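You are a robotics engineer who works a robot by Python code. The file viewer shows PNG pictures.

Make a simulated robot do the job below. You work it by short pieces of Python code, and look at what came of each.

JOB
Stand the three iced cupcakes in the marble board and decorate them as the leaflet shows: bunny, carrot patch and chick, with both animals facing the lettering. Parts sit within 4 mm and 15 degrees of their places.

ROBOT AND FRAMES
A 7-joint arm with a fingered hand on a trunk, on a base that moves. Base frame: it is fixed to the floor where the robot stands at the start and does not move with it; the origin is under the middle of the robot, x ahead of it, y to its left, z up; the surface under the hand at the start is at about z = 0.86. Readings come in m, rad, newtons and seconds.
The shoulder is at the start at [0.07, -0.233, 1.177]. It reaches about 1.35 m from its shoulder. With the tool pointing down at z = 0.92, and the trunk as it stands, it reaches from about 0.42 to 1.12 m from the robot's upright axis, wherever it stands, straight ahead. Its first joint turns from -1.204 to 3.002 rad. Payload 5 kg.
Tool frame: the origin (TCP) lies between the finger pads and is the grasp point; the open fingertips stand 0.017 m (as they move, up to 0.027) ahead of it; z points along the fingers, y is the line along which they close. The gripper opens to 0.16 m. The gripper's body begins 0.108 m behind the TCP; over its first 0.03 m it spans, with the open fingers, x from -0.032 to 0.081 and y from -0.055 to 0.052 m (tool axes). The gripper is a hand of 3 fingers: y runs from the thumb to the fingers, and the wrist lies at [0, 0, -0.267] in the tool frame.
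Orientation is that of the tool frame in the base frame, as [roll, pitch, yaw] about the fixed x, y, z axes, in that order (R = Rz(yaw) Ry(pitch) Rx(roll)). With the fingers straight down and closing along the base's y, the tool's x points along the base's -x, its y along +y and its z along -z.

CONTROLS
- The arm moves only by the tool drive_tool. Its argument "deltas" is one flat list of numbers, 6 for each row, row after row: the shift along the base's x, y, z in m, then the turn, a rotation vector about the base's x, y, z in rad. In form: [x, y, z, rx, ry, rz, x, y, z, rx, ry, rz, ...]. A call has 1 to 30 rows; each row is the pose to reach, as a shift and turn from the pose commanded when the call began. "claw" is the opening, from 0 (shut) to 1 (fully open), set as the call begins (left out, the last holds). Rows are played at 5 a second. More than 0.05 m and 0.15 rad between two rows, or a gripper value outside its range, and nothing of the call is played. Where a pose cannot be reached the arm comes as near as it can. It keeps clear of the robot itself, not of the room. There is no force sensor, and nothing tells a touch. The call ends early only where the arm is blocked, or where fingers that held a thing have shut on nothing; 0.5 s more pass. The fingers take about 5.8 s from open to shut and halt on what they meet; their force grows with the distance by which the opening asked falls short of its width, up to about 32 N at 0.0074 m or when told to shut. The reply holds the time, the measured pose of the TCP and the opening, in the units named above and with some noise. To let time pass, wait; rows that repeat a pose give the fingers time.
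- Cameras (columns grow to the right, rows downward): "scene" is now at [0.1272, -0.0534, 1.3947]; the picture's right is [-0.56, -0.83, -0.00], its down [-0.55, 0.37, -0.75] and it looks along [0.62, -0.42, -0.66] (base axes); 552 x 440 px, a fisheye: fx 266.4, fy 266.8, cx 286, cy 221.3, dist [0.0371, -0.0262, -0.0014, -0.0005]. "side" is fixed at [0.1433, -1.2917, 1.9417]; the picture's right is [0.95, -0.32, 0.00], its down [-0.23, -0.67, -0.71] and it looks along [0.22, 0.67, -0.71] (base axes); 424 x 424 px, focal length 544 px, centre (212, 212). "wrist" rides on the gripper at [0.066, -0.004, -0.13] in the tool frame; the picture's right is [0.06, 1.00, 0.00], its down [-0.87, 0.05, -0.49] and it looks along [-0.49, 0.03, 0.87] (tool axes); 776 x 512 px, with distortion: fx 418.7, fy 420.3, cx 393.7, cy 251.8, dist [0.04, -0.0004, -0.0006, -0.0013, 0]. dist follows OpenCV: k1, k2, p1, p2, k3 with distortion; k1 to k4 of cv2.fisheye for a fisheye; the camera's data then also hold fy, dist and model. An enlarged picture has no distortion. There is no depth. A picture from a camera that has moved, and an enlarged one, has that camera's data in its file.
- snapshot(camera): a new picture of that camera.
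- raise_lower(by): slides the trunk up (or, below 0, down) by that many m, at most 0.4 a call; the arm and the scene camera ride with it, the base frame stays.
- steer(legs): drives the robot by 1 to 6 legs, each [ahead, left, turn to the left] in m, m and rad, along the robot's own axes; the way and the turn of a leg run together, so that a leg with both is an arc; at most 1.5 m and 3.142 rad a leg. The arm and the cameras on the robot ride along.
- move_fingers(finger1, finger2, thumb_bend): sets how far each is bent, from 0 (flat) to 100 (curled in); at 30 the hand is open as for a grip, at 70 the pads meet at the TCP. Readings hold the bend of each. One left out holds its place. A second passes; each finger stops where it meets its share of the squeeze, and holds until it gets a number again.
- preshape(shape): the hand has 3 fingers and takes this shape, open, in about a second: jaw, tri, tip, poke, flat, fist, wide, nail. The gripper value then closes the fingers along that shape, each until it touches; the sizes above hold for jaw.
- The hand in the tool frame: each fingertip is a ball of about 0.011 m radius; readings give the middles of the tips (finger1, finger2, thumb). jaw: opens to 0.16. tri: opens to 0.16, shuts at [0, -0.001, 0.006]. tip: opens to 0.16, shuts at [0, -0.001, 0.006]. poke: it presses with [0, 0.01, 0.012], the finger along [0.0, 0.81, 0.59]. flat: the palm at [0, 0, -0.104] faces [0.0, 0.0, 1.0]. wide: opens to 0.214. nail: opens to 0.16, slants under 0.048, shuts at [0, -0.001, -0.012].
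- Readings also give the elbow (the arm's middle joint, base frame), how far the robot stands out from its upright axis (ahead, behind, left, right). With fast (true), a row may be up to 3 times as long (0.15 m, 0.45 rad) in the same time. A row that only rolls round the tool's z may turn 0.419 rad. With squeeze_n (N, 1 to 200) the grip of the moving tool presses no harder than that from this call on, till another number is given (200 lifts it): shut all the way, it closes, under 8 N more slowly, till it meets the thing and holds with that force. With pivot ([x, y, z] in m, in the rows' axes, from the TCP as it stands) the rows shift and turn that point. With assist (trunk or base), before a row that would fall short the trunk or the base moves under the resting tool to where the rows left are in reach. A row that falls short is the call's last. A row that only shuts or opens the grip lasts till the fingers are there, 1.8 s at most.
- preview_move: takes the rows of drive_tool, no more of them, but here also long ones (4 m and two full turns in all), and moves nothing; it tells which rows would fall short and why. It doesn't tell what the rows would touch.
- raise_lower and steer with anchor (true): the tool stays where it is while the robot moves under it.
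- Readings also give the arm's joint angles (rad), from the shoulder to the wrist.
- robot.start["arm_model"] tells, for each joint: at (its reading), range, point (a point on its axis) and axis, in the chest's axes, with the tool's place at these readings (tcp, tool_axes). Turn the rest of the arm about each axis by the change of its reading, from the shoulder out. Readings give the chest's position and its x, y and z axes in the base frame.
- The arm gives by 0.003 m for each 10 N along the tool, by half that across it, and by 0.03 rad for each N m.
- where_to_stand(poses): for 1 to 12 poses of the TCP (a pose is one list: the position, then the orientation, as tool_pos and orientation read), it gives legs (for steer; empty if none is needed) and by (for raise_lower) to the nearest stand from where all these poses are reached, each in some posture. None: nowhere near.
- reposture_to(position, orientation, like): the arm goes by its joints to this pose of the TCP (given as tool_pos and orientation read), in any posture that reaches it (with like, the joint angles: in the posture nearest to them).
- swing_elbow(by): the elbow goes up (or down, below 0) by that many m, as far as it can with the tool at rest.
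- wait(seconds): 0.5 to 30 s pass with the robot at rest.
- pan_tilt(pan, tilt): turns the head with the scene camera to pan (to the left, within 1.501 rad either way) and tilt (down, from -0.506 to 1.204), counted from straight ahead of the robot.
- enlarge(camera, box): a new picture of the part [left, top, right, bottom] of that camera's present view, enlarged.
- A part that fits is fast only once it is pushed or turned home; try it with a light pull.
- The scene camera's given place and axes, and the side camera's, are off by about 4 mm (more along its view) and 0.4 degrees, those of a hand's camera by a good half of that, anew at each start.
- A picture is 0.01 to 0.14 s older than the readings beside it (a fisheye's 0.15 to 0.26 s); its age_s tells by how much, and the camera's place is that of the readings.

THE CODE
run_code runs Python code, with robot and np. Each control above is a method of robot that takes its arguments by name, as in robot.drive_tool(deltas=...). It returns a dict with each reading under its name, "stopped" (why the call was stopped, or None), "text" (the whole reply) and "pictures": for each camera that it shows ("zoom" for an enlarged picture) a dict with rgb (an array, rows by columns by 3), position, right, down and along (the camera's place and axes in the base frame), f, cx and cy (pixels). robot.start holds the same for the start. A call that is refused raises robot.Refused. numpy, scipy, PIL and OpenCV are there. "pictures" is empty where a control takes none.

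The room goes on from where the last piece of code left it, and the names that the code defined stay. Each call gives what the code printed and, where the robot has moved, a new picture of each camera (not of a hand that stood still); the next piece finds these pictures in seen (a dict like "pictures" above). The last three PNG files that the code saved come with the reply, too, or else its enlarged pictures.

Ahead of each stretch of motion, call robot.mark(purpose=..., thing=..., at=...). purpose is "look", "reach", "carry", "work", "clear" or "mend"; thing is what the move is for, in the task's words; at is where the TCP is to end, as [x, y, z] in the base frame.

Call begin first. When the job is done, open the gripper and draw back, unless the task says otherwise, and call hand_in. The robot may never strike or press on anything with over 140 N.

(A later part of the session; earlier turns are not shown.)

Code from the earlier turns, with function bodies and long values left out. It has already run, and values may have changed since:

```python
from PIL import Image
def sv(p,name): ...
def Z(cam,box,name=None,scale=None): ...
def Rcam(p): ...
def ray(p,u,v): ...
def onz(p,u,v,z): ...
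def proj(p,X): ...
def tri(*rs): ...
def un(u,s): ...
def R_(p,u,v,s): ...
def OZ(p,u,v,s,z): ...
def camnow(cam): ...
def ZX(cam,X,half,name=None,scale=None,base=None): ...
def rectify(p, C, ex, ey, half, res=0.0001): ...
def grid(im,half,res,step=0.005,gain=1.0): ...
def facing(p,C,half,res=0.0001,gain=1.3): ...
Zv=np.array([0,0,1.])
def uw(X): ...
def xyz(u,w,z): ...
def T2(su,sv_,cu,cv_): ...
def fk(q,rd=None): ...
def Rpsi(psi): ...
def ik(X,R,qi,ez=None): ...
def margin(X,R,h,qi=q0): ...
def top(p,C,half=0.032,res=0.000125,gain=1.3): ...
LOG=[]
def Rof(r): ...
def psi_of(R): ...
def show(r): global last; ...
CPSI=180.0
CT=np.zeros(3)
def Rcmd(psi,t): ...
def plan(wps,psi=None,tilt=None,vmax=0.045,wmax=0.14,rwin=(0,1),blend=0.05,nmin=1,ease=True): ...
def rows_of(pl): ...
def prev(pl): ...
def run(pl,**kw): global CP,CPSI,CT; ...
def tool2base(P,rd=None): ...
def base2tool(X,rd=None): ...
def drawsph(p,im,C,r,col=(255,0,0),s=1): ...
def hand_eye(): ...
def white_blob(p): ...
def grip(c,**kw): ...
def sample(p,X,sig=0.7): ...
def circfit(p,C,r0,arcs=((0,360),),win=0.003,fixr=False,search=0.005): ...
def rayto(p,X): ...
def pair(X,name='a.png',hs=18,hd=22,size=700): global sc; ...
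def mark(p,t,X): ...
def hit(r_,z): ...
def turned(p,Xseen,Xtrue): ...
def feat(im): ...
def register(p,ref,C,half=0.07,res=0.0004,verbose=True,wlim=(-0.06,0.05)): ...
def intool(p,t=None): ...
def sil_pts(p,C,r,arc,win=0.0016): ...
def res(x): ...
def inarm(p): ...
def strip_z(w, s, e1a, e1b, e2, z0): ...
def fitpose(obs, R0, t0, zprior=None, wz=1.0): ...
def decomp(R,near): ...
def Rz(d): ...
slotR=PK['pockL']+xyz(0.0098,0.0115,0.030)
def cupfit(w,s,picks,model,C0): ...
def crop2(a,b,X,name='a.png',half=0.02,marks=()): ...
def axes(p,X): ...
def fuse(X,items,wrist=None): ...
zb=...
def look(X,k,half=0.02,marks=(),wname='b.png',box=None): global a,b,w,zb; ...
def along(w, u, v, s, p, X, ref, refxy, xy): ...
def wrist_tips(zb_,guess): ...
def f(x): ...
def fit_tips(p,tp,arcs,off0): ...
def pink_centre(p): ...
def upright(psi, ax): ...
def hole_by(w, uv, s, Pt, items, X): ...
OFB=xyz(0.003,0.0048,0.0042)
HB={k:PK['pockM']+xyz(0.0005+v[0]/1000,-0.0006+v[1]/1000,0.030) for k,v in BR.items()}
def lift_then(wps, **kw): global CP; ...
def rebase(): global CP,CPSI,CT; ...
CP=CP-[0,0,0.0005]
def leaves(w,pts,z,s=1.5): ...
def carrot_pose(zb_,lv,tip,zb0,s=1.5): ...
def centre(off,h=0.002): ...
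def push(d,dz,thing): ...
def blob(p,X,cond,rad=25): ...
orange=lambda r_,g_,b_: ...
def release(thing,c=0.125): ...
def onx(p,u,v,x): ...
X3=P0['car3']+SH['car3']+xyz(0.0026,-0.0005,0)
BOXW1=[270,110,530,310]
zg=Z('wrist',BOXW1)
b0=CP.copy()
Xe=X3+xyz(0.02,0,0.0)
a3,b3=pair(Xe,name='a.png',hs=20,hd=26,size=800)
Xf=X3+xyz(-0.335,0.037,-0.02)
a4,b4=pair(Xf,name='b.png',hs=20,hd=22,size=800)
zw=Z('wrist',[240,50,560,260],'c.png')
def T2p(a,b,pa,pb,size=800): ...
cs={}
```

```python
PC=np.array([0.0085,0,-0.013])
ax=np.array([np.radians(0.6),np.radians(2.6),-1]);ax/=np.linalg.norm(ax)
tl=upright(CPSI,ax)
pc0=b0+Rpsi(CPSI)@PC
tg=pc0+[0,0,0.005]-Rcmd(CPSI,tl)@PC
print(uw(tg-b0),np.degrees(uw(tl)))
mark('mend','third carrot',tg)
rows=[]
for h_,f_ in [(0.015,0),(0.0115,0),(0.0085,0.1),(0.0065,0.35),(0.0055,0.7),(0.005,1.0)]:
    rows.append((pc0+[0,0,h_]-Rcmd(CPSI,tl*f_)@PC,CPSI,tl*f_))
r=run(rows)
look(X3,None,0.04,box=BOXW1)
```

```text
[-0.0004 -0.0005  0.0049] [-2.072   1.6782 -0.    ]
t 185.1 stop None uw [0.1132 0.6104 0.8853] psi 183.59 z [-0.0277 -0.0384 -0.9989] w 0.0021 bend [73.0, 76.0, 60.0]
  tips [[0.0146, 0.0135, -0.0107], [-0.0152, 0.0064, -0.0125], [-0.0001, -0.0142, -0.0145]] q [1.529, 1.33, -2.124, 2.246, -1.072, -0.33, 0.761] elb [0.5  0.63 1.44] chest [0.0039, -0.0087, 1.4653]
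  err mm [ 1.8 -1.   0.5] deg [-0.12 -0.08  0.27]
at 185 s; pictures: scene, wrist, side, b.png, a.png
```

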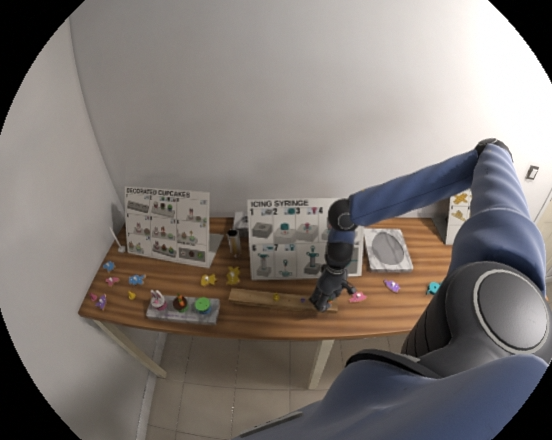

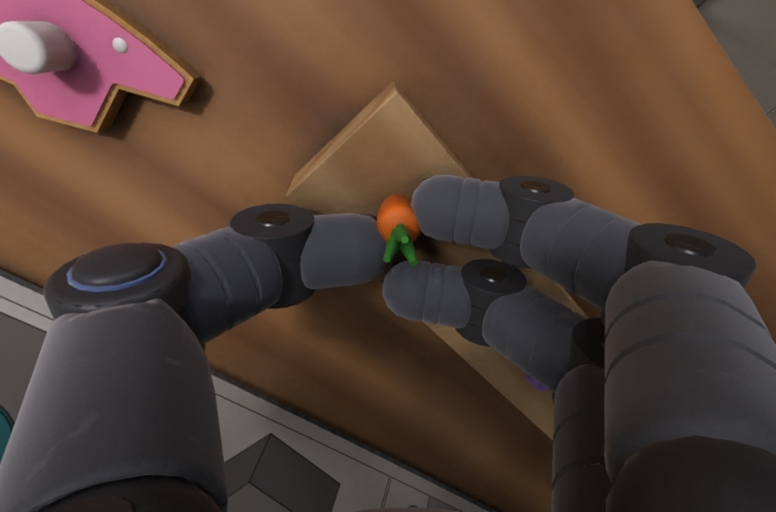

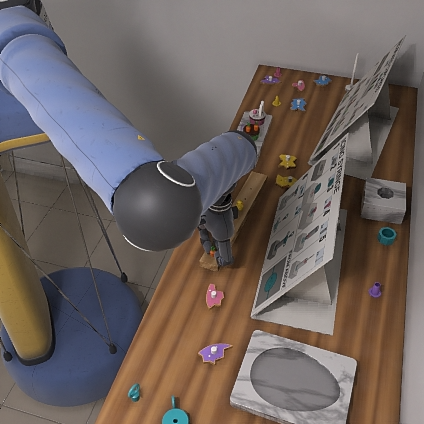

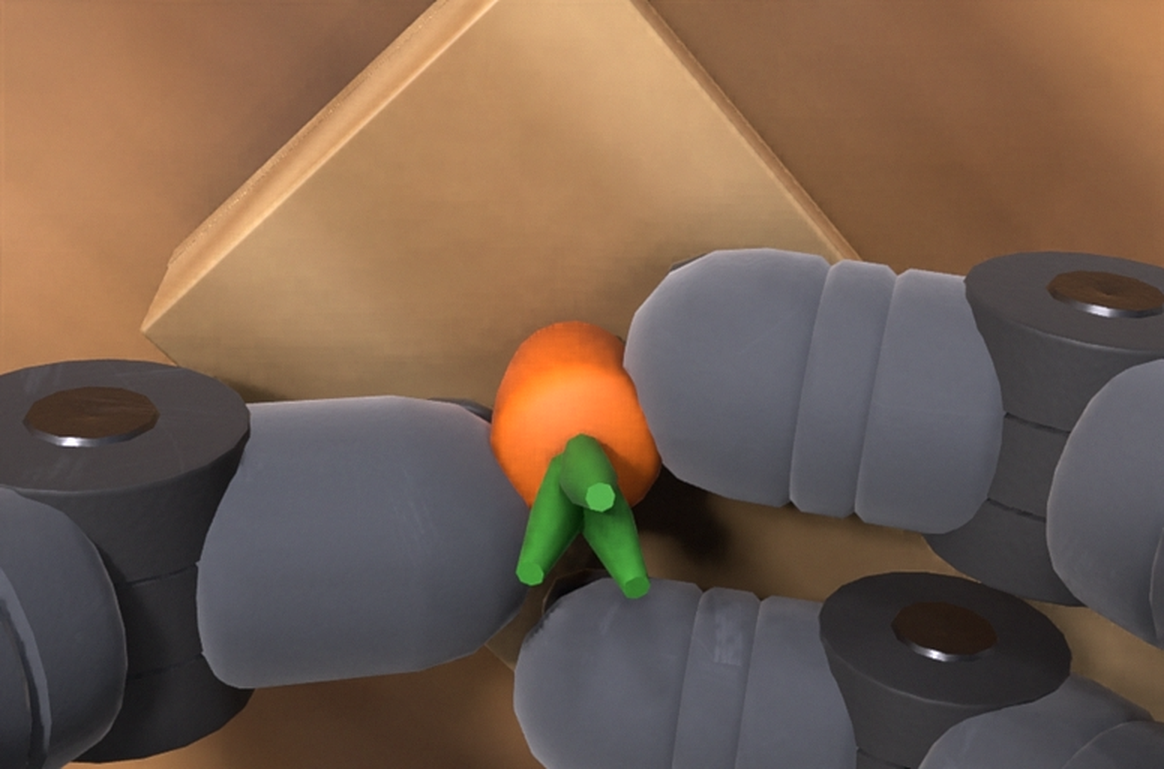

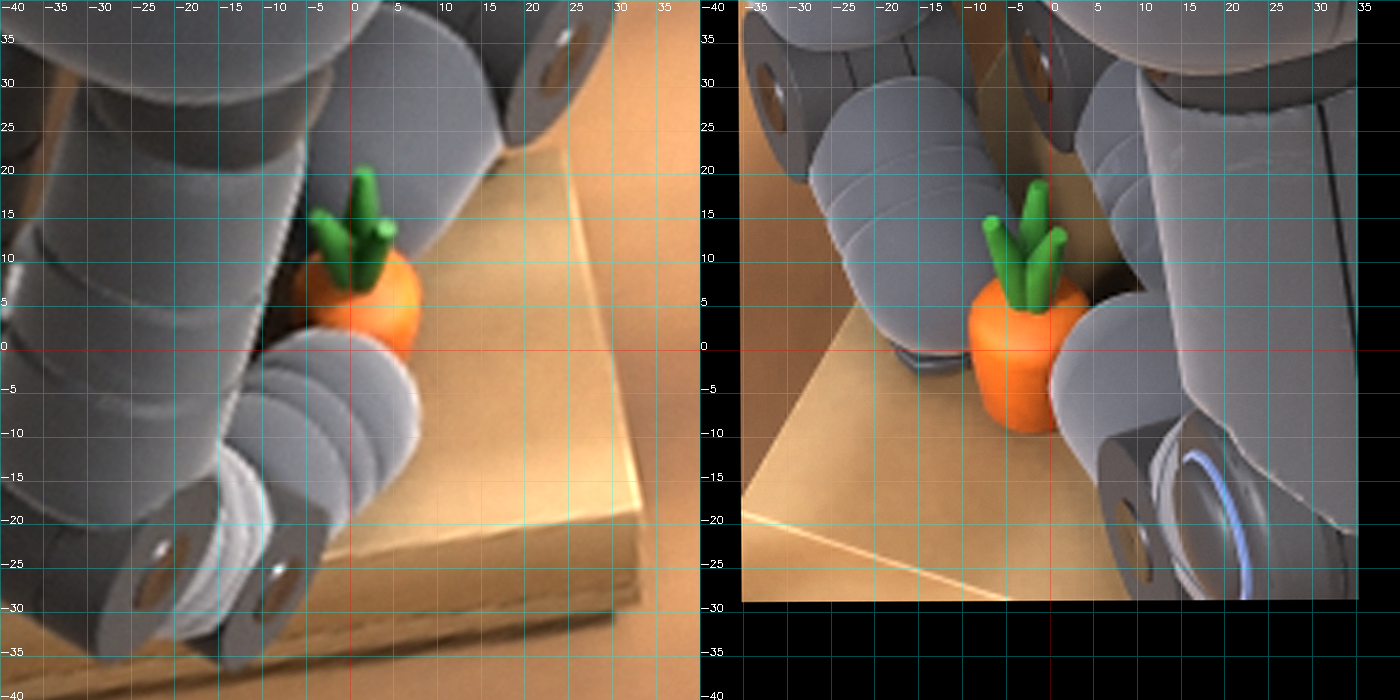

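```python
pc=CP+Rcmd(CPSI,CT)@PC
rows=[]
for d_ in (3,8,13,18,22):
    p_=CPSI+d_;t_=upright(p_,ax);rows.append((pc-Rcmd(p_,t_)@PC,p_,t_))
mark('mend','third carrot',rows[-1][0])
r=run(rows)
look(X3,None,0.04,box=BOXW1)
```

```text
t 186.5 stop None uw [0.1102 0.609  0.8852] psi 205.36 z [-0.0141 -0.0445 -0.9989] w 0.0022 bend [73.0, 76.0, 60.0]
  tips [[0.0146, 0.0135, -0.0107], [-0.0152, 0.0064, -0.0125], [-0.0001, -0.0142, -0.0145]] q [1.562, 1.312, -2.161, 2.248, -1.075, -0.323, 0.401] elb [0.49 0.64 1.44] chest [0.0041, -0.0083, 1.4651]
  err mm [0.8 0.2 0.4] deg [0.   0.03 0.04]
at 187 s; pictures: scene, wrist, side, b.png, a.png
```

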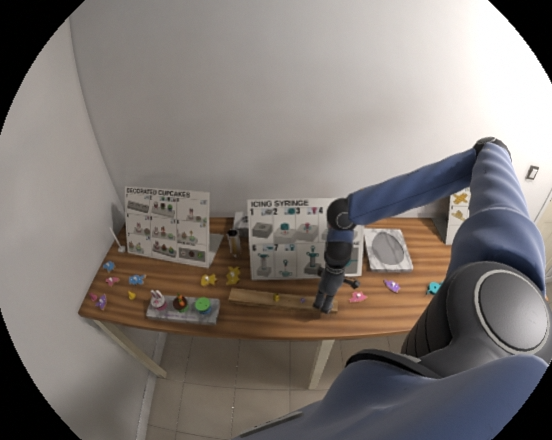

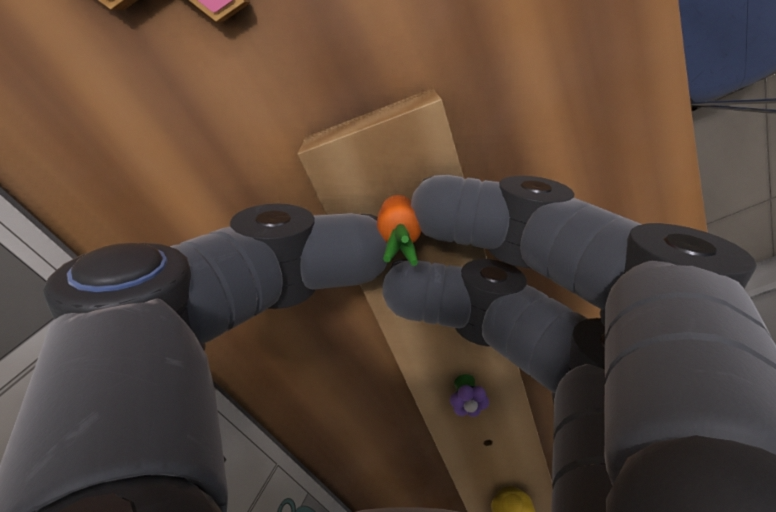

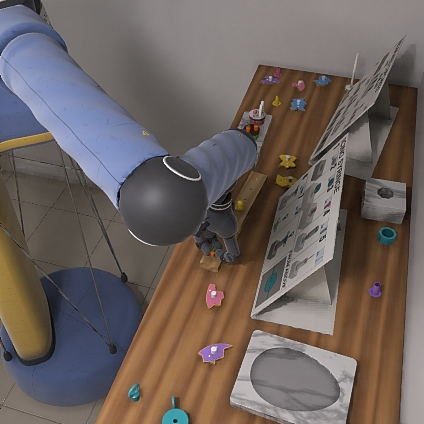

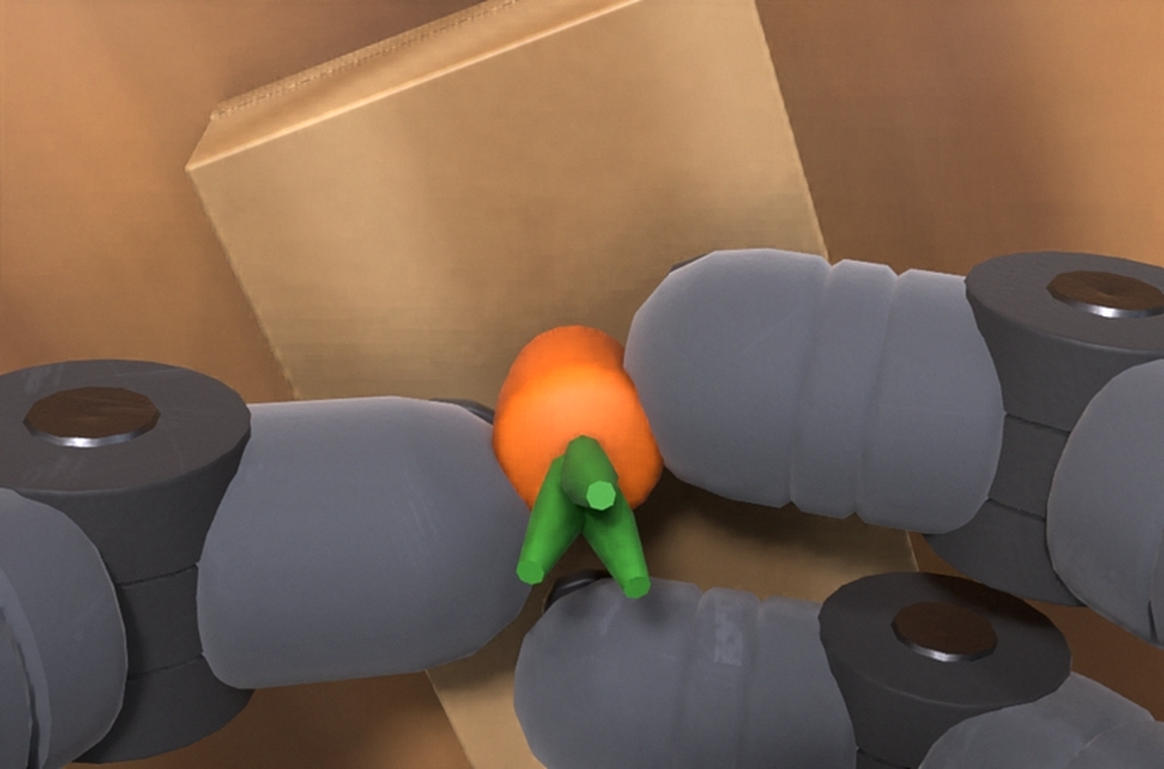

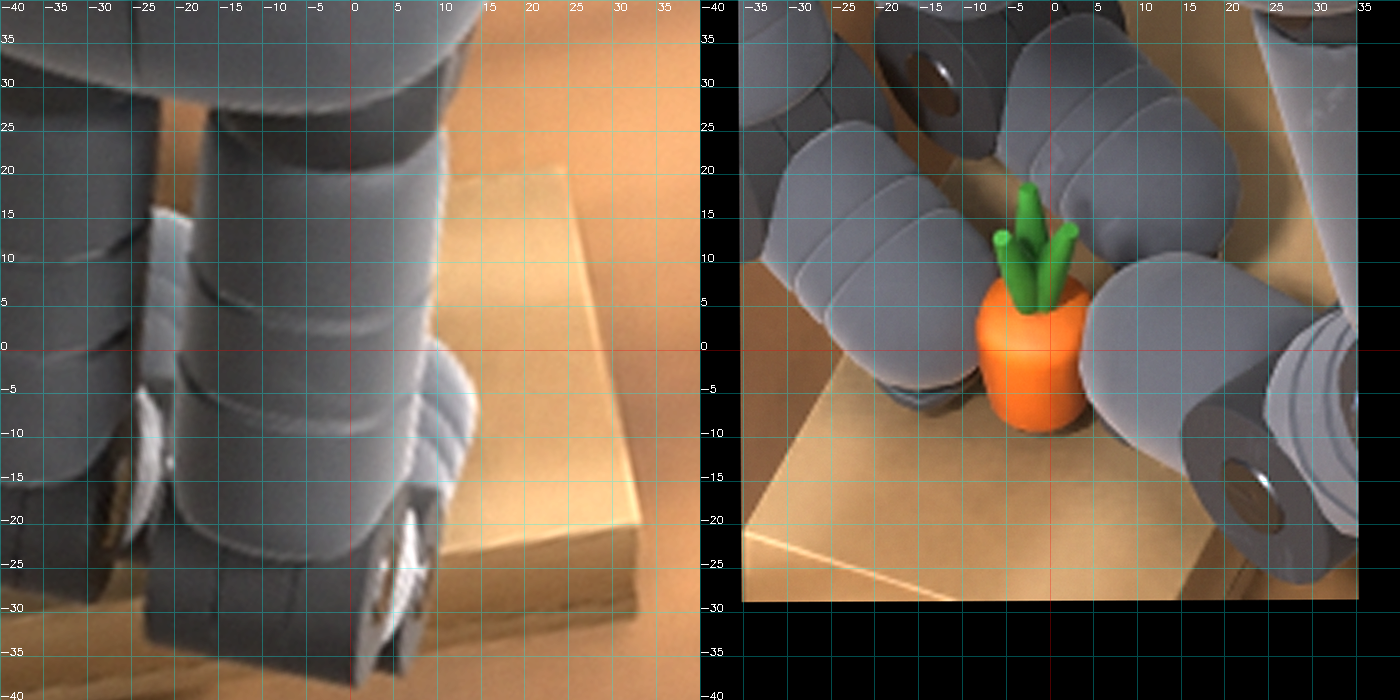

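```python
ax=np.array([np.radians(1.6),np.radians(1.8),-1]);ax/=np.linalg.norm(ax)
rows=[]
for h_,d_ in ((0.002,3),(0.0045,6),(0.007,9),(0.010,12),(0.014,15)):
    p_=CPSI+d_;t_=upright(p_,ax);rows.append((pc+[0,0,h_]-Rcmd(p_,t_)@PC,p_,t_))
mark('carry','third carrot',HB['FL']-OFB+[0,0,0.002])
r=run(rows)
look(X3,None,0.04,box=BOXW1)
```

```text
t 188.0 stop None uw [0.1106 0.6064 0.9005] psi 220.26 z [ 0.0186 -0.0387 -0.9991] w 0.0021 bend [73.0, 76.0, 60.0]
  tips [[0.0146, 0.0135, -0.0107], [-0.0152, 0.0064, -0.0125], [-0.0003, -0.0137, -0.0126]] q [1.578, 1.292, -2.145, 2.271, -1.141, -0.321, 0.201] elb [0.48 0.64 1.45] chest [0.0042, -0.0084, 1.4651]
  err mm [ 1.5 -0.4  1.8] deg [-0.07  0.01 -0.07]
at 188 s; pictures: scene, wrist, side, b.png, a.png
```

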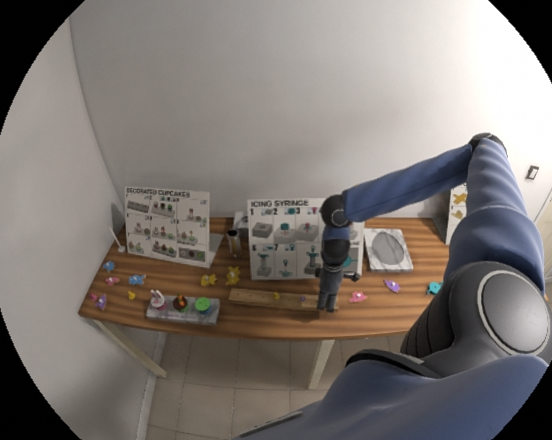

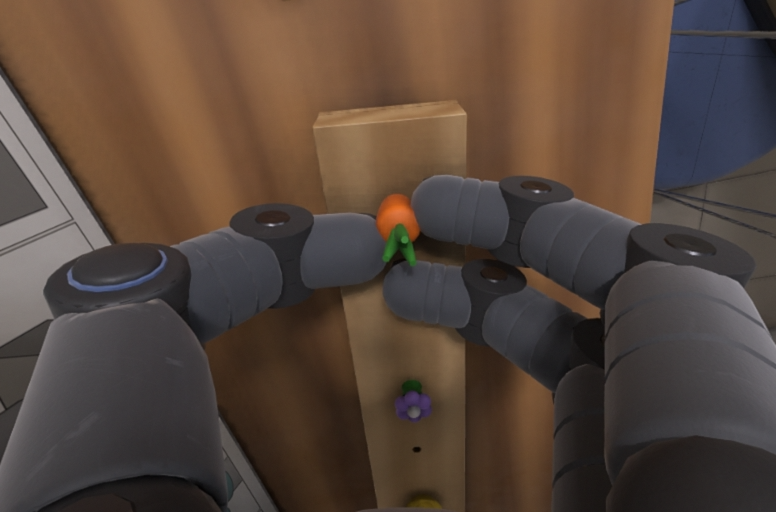

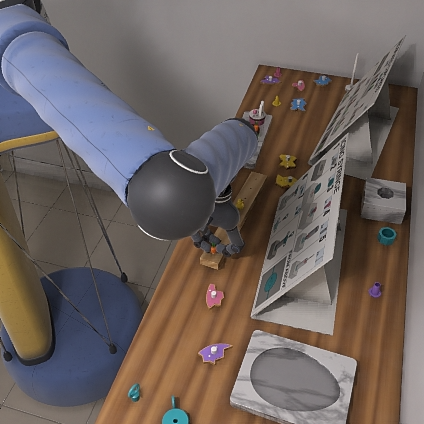

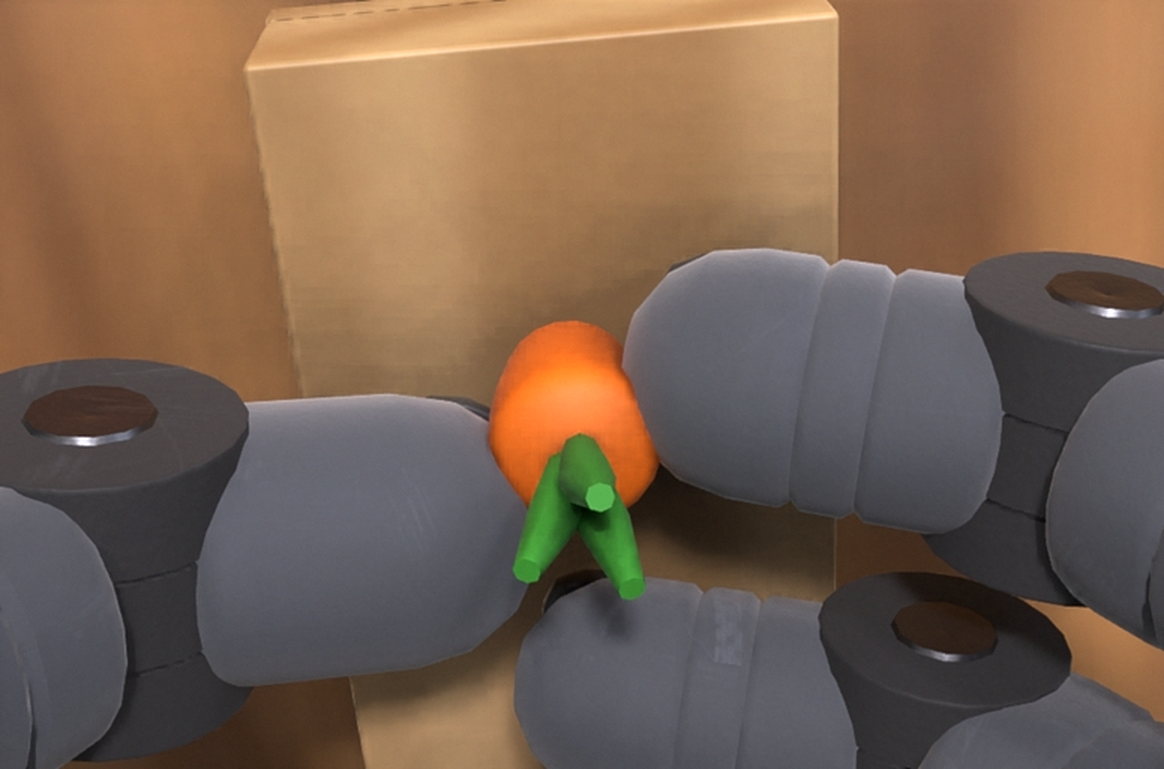

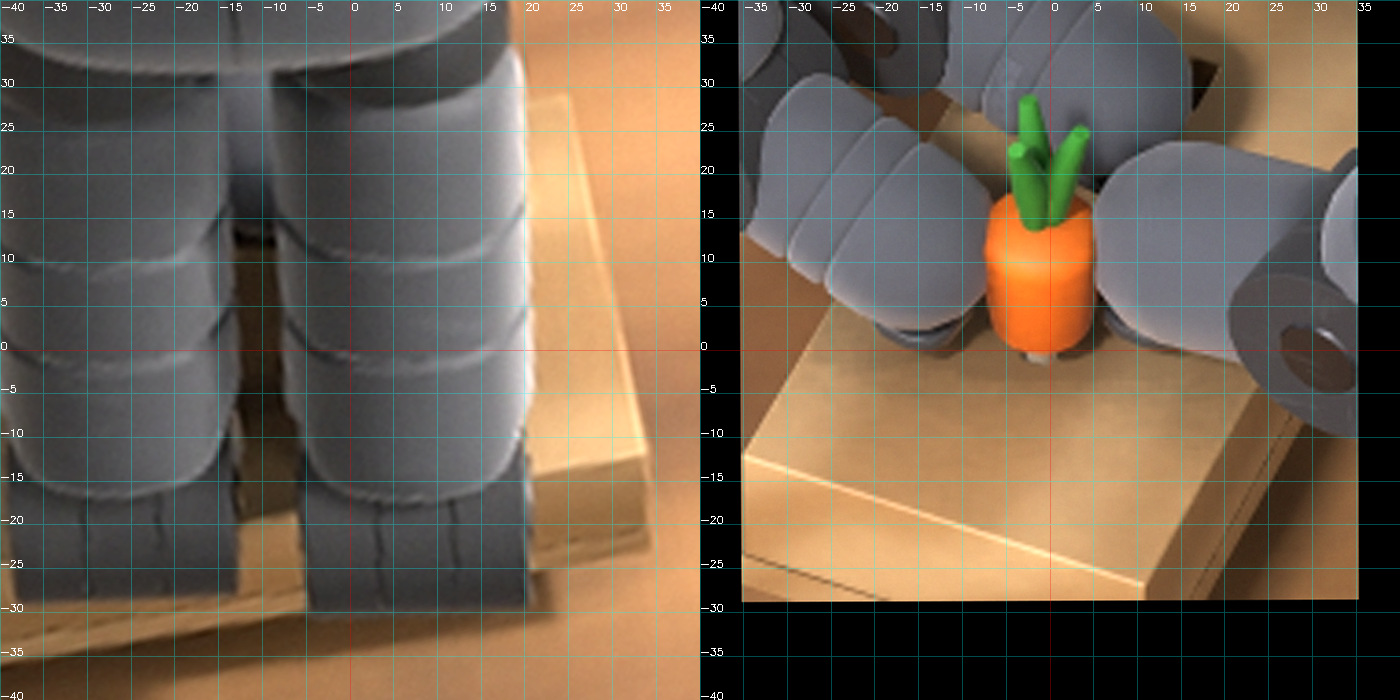

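```python
SDv=xyz(np.cos(np.radians(-7)),np.sin(np.radians(-7)),0)
c0=CP.copy()
rows=[(c0+[0,0,-0.002]-SDv*0.0001,CPSI,CT),(c0+[0,0,-0.0035]-SDv*0.0004,CPSI,CT),(c0+[0,0,-0.004]-SDv*0.0009,CPSI,CT)]
mark('mend','third carrot',rows[-1][0])
r=run(rows)
look(X3,None,0.04,box=BOXW1)
```

```text
t 188.9 stop None uw [0.1097 0.6067 0.8955] psi 220.26 z [ 0.0205 -0.0393 -0.999 ] w 0.0021 bend [73.0, 76.0, 60.0]
  tips [[0.0146, 0.0135, -0.0107], [-0.0152, 0.0064, -0.0125], [-0.0003, -0.0137, -0.0126]] q [1.571, 1.286, -2.147, 2.264, -1.134, -0.325, 0.197] elb [0.48 0.65 1.45] chest [0.004, -0.0086, 1.4651]
  err mm [ 1.6 -0.3  0.8] deg [-0.1  -0.1  -0.07]
at 189 s; pictures: scene, wrist, side, b.png, a.png
```

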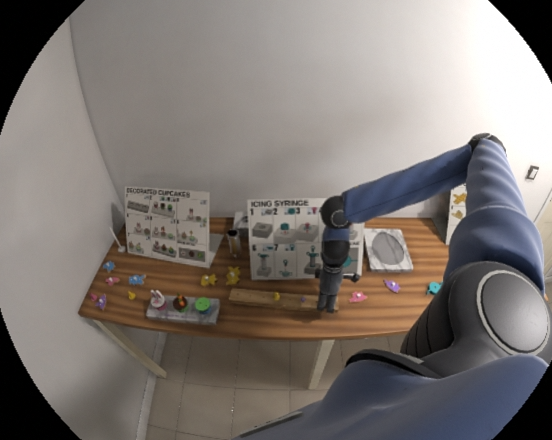

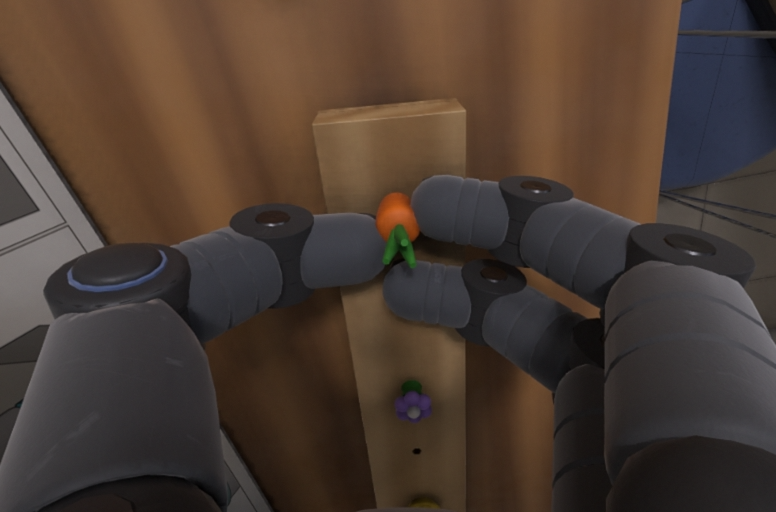

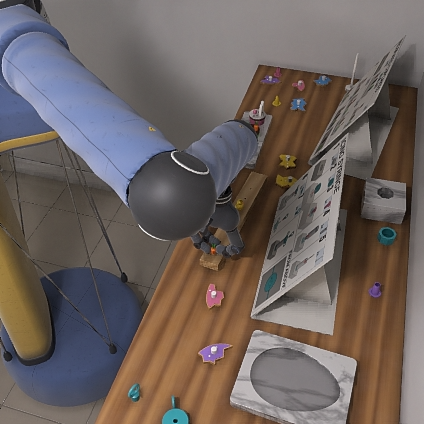

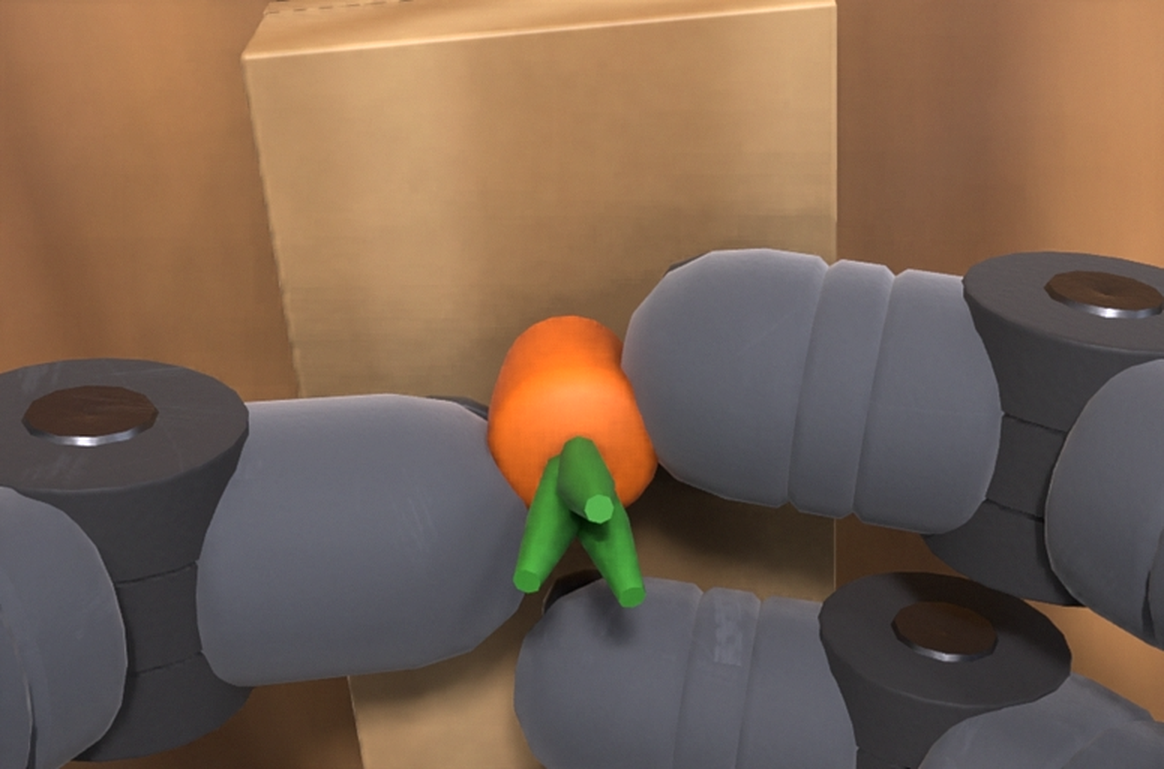

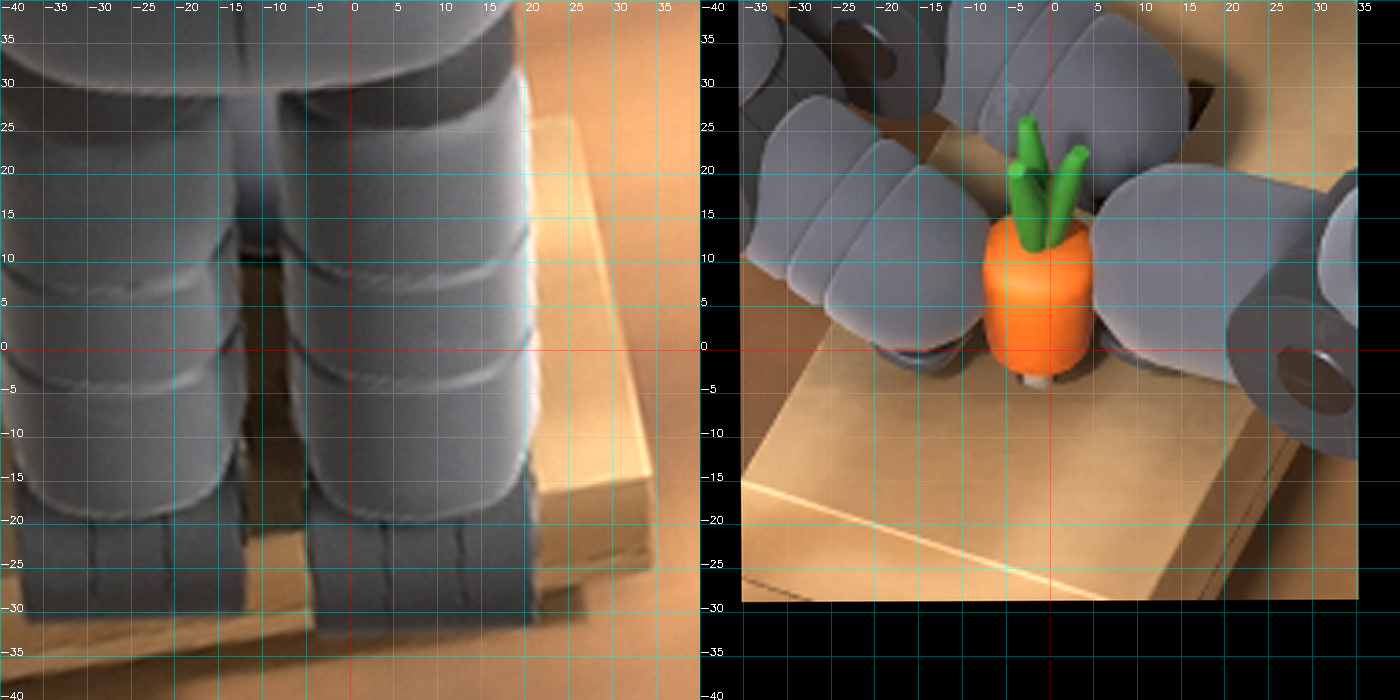

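```python
pc=CP+Rcmd(CPSI,CT)@PC
rows=[]
for d_,ax_,ay_ in ((3,1.2,2.3),(8,0.8,2.8),(13,0.6,3.3),(18,0.6,3.8),(22,0.6,4.2)):
    a_=np.array([np.radians(ax_),np.radians(ay_),-1]);a_/=np.linalg.norm(a_)
    p_=CPSI+d_;t_=upright(p_,a_);rows.append((pc-Rcmd(p_,t_)@PC,p_,t_))
mark('mend','third carrot',rows[-1][0])
r=run(rows)
look(X3,None,0.04,box=BOXW1)
```

```text
t 190.2 stop None uw [0.1079 0.6042 0.8963] psi 242.26 z [ 0.0165 -0.069  -0.9975] w 0.0021 bend [73.0, 76.0, 60.0]
  tips [[0.015, 0.0131, -0.012], [-0.0152, 0.0064, -0.0125], [-0.0003, -0.0137, -0.0126]] q [1.56, 1.29, -2.131, 2.255, -1.138, -0.286, -0.195] elb [0.48 0.65 1.45] chest [0.004, -0.0083, 1.4652]
  err mm [0.  0.9 1.5] deg [ 0.13  0.16 -0.06]
at 190 s; pictures: scene, wrist, side, b.png, a.png
```

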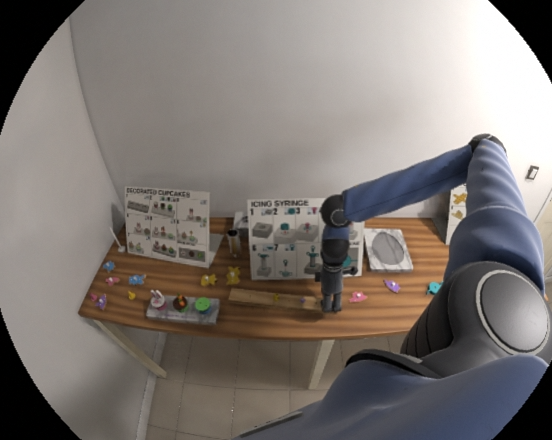

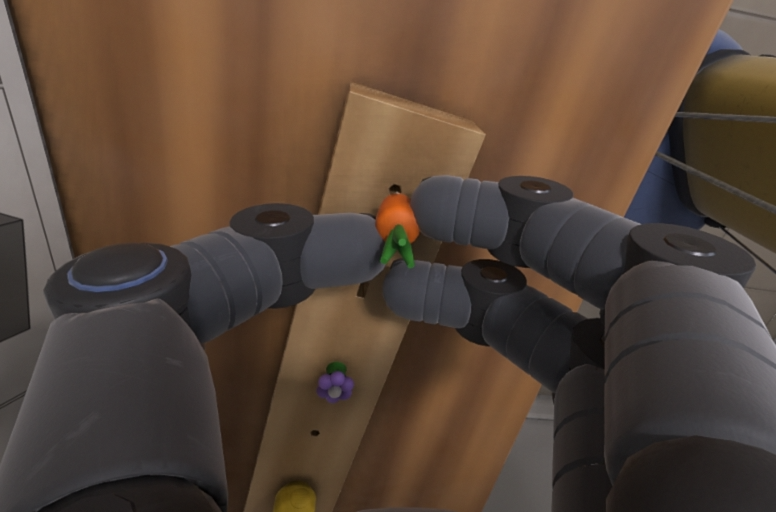

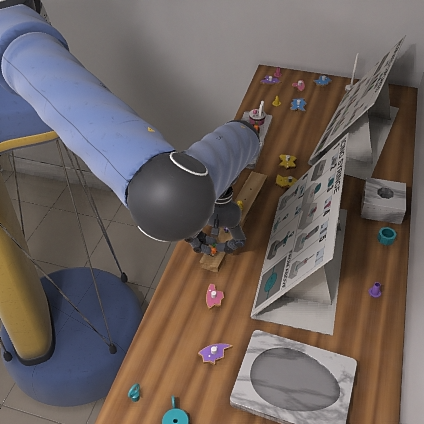

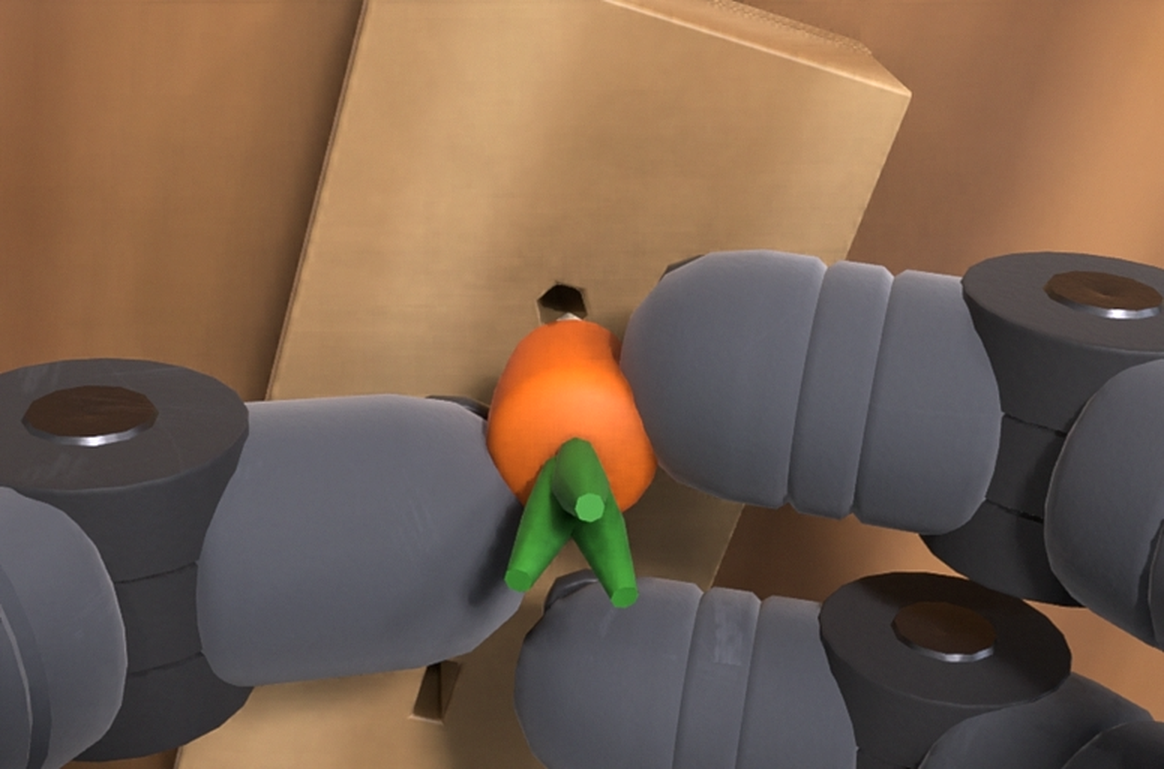

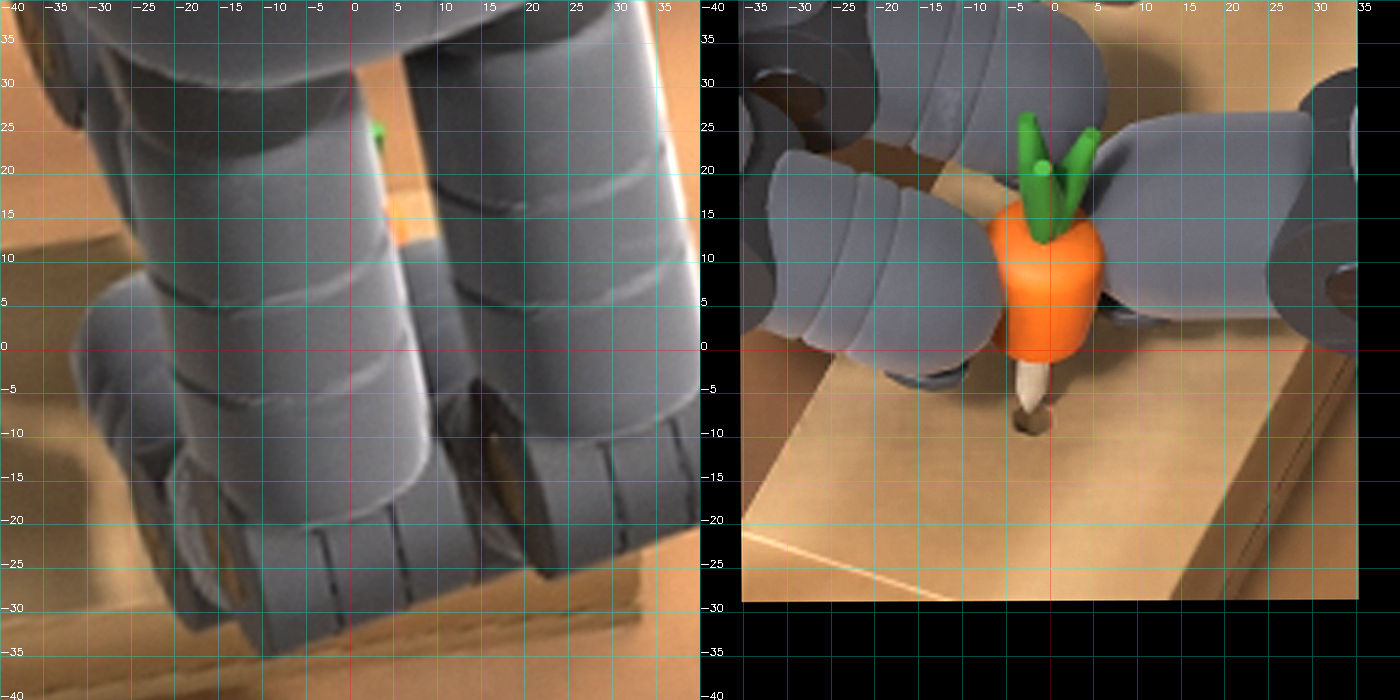

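```python
Ctip,ax,an=carrot_pose(zb,[(589,507),(518,578),(624,596)],(568,314),0.002)
ps=235.3+7
print('leaf at place',an+ps-235.3)
tl=upright(ps,ax);Rt=Rcmd(ps,tl)
OFB2=OFB+xyz(0.0005,-0.0003,0.0003)
hov=HB['FL']-OFB2+[0,0,0.006]-Rt@Ctip
print(uw(hov),np.degrees(tl))
# clearances in plan at the final pose
for k in ('B','FR'):
    n=Rt.T@(HB[k]-HB['FL'])+Ctip
    print(k,np.round(n[:2]*1000,1),'thumb',np.hypot(n[0]-0.0003,max(0,n[1]+0.0145))-0.0125-0.007,'f1',np.hypot(n[0]-0.0152,min(0,n[1]-0.0125))-0.0105-0.007)
print('ear',Rt.T@(slotR+xyz(0.008,0,0)-HB['FL'])+Ctip)
pl=plan([CP+[0,0,0.075],hov+[0,0,0.055],hov],psi=ps,tilt=tl,rwin=(0.1,0.7),vmax=0.04,blend=0.025)
for p_ in pl: print(np.round(uw(p_[0]),3),round(p_[1]))
prev(pl)
```

```text
tip [ 0.0091 -0.0009  0.0155] lean [-0.8831  0.5606] leaf from tool x -7.3
leaf at place -0.3206688660761756
[-0.4193  0.5714  0.9301] [ 1.0426  0.0858 -0.    ]
B [ 24.  -20.6] thumb 0.00419163041519014 f1 0.01678642843393484
FR [33.7  2.2] thumb 0.017793166821604253 f1 0.0036644870368693185
ear [-0.0431 -0.0269  0.016 ]
[0.108 0.603 0.904] 242
[0.108 0.603 0.922] 242
[0.108 0.603 0.949] 242
[0.083 0.602 0.971] 242
[0.045 0.599 0.972] 242
[0.007 0.597 0.973] 242
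[-0.032  0.595  0.974] 242
[-0.07   0.593  0.975] 242
[-0.108  0.59   0.976] 242
[-0.146  0.588  0.977] 242
[-0.184  0.586  0.978] 242
[-0.222  0.583  0.979] 242
[-0.26   0.581  0.981] 242
[-0.298  0.579  0.982] 242
[-0.336  0.576  0.983] 242
[-0.374  0.574  0.984] 242
[-0.41   0.572  0.981] 242
[-0.419  0.571  0.957] 242
[-0.419  0.571  0.939] 242
[-0.419  0.571  0.93 ] 242
20 rows; every row is in reach
fingertips at the last pose, as now bent (base frame): [[0.69, 0.012, 0.943], [0.71, 0.035, 0.944], [0.721, 0.013, 0.944]]
at 190 s; pictures: scene, wrist, side
```

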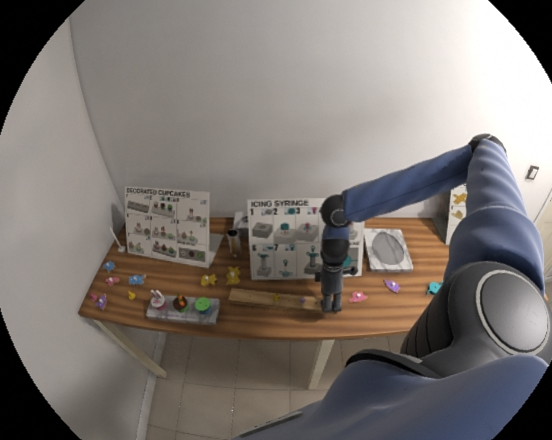

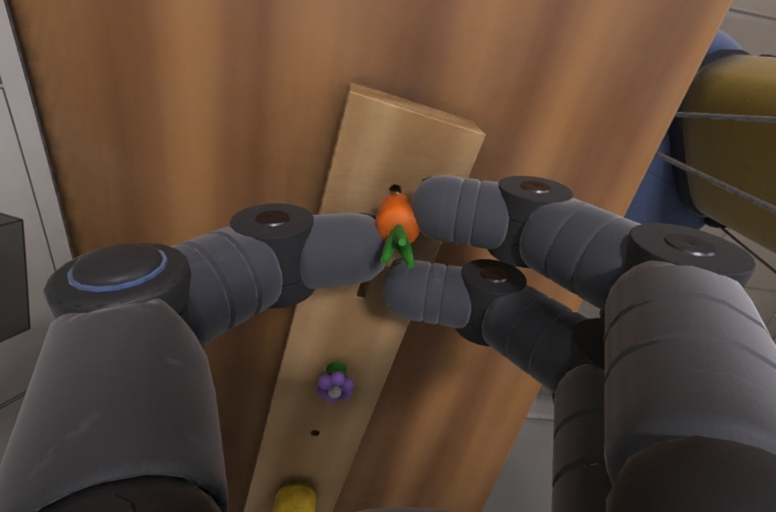

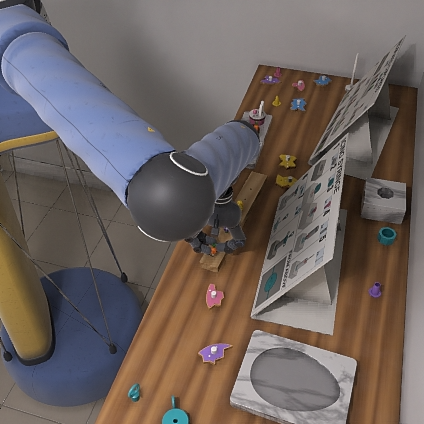

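```python
mark('carry','third carrot',hov-[0,0,0.02])
r=run(pl)
look(HB['FL'],'pockM',0.04,box=BOXW1)
```

```text
t 194.6 stop None uw [-0.4173  0.5706  0.9298] psi 242.72 z [-0.0162 -0.0148 -0.9998] w 0.0022 bend [73.0, 76.0, 60.0]
  tips [[0.015, 0.0131, -0.012], [-0.0152, 0.0064, -0.0125], [-0.0003, -0.0137, -0.0126]] q [1.573, 0.316, -1.932, 1.738, -1.196, -0.058, 0.319] elb [-0.04  0.72  1.44] chest [0.0074, -0.004, 1.4569]
  err mm [ 2.  -0.8 -0.3] deg [-0.18  0.13  0.42]
  reg n 71 shift [-2.06  1.45] mad [0.06 0.03]
at 195 s; pictures: scene, wrist, side, b.png, a.png
```

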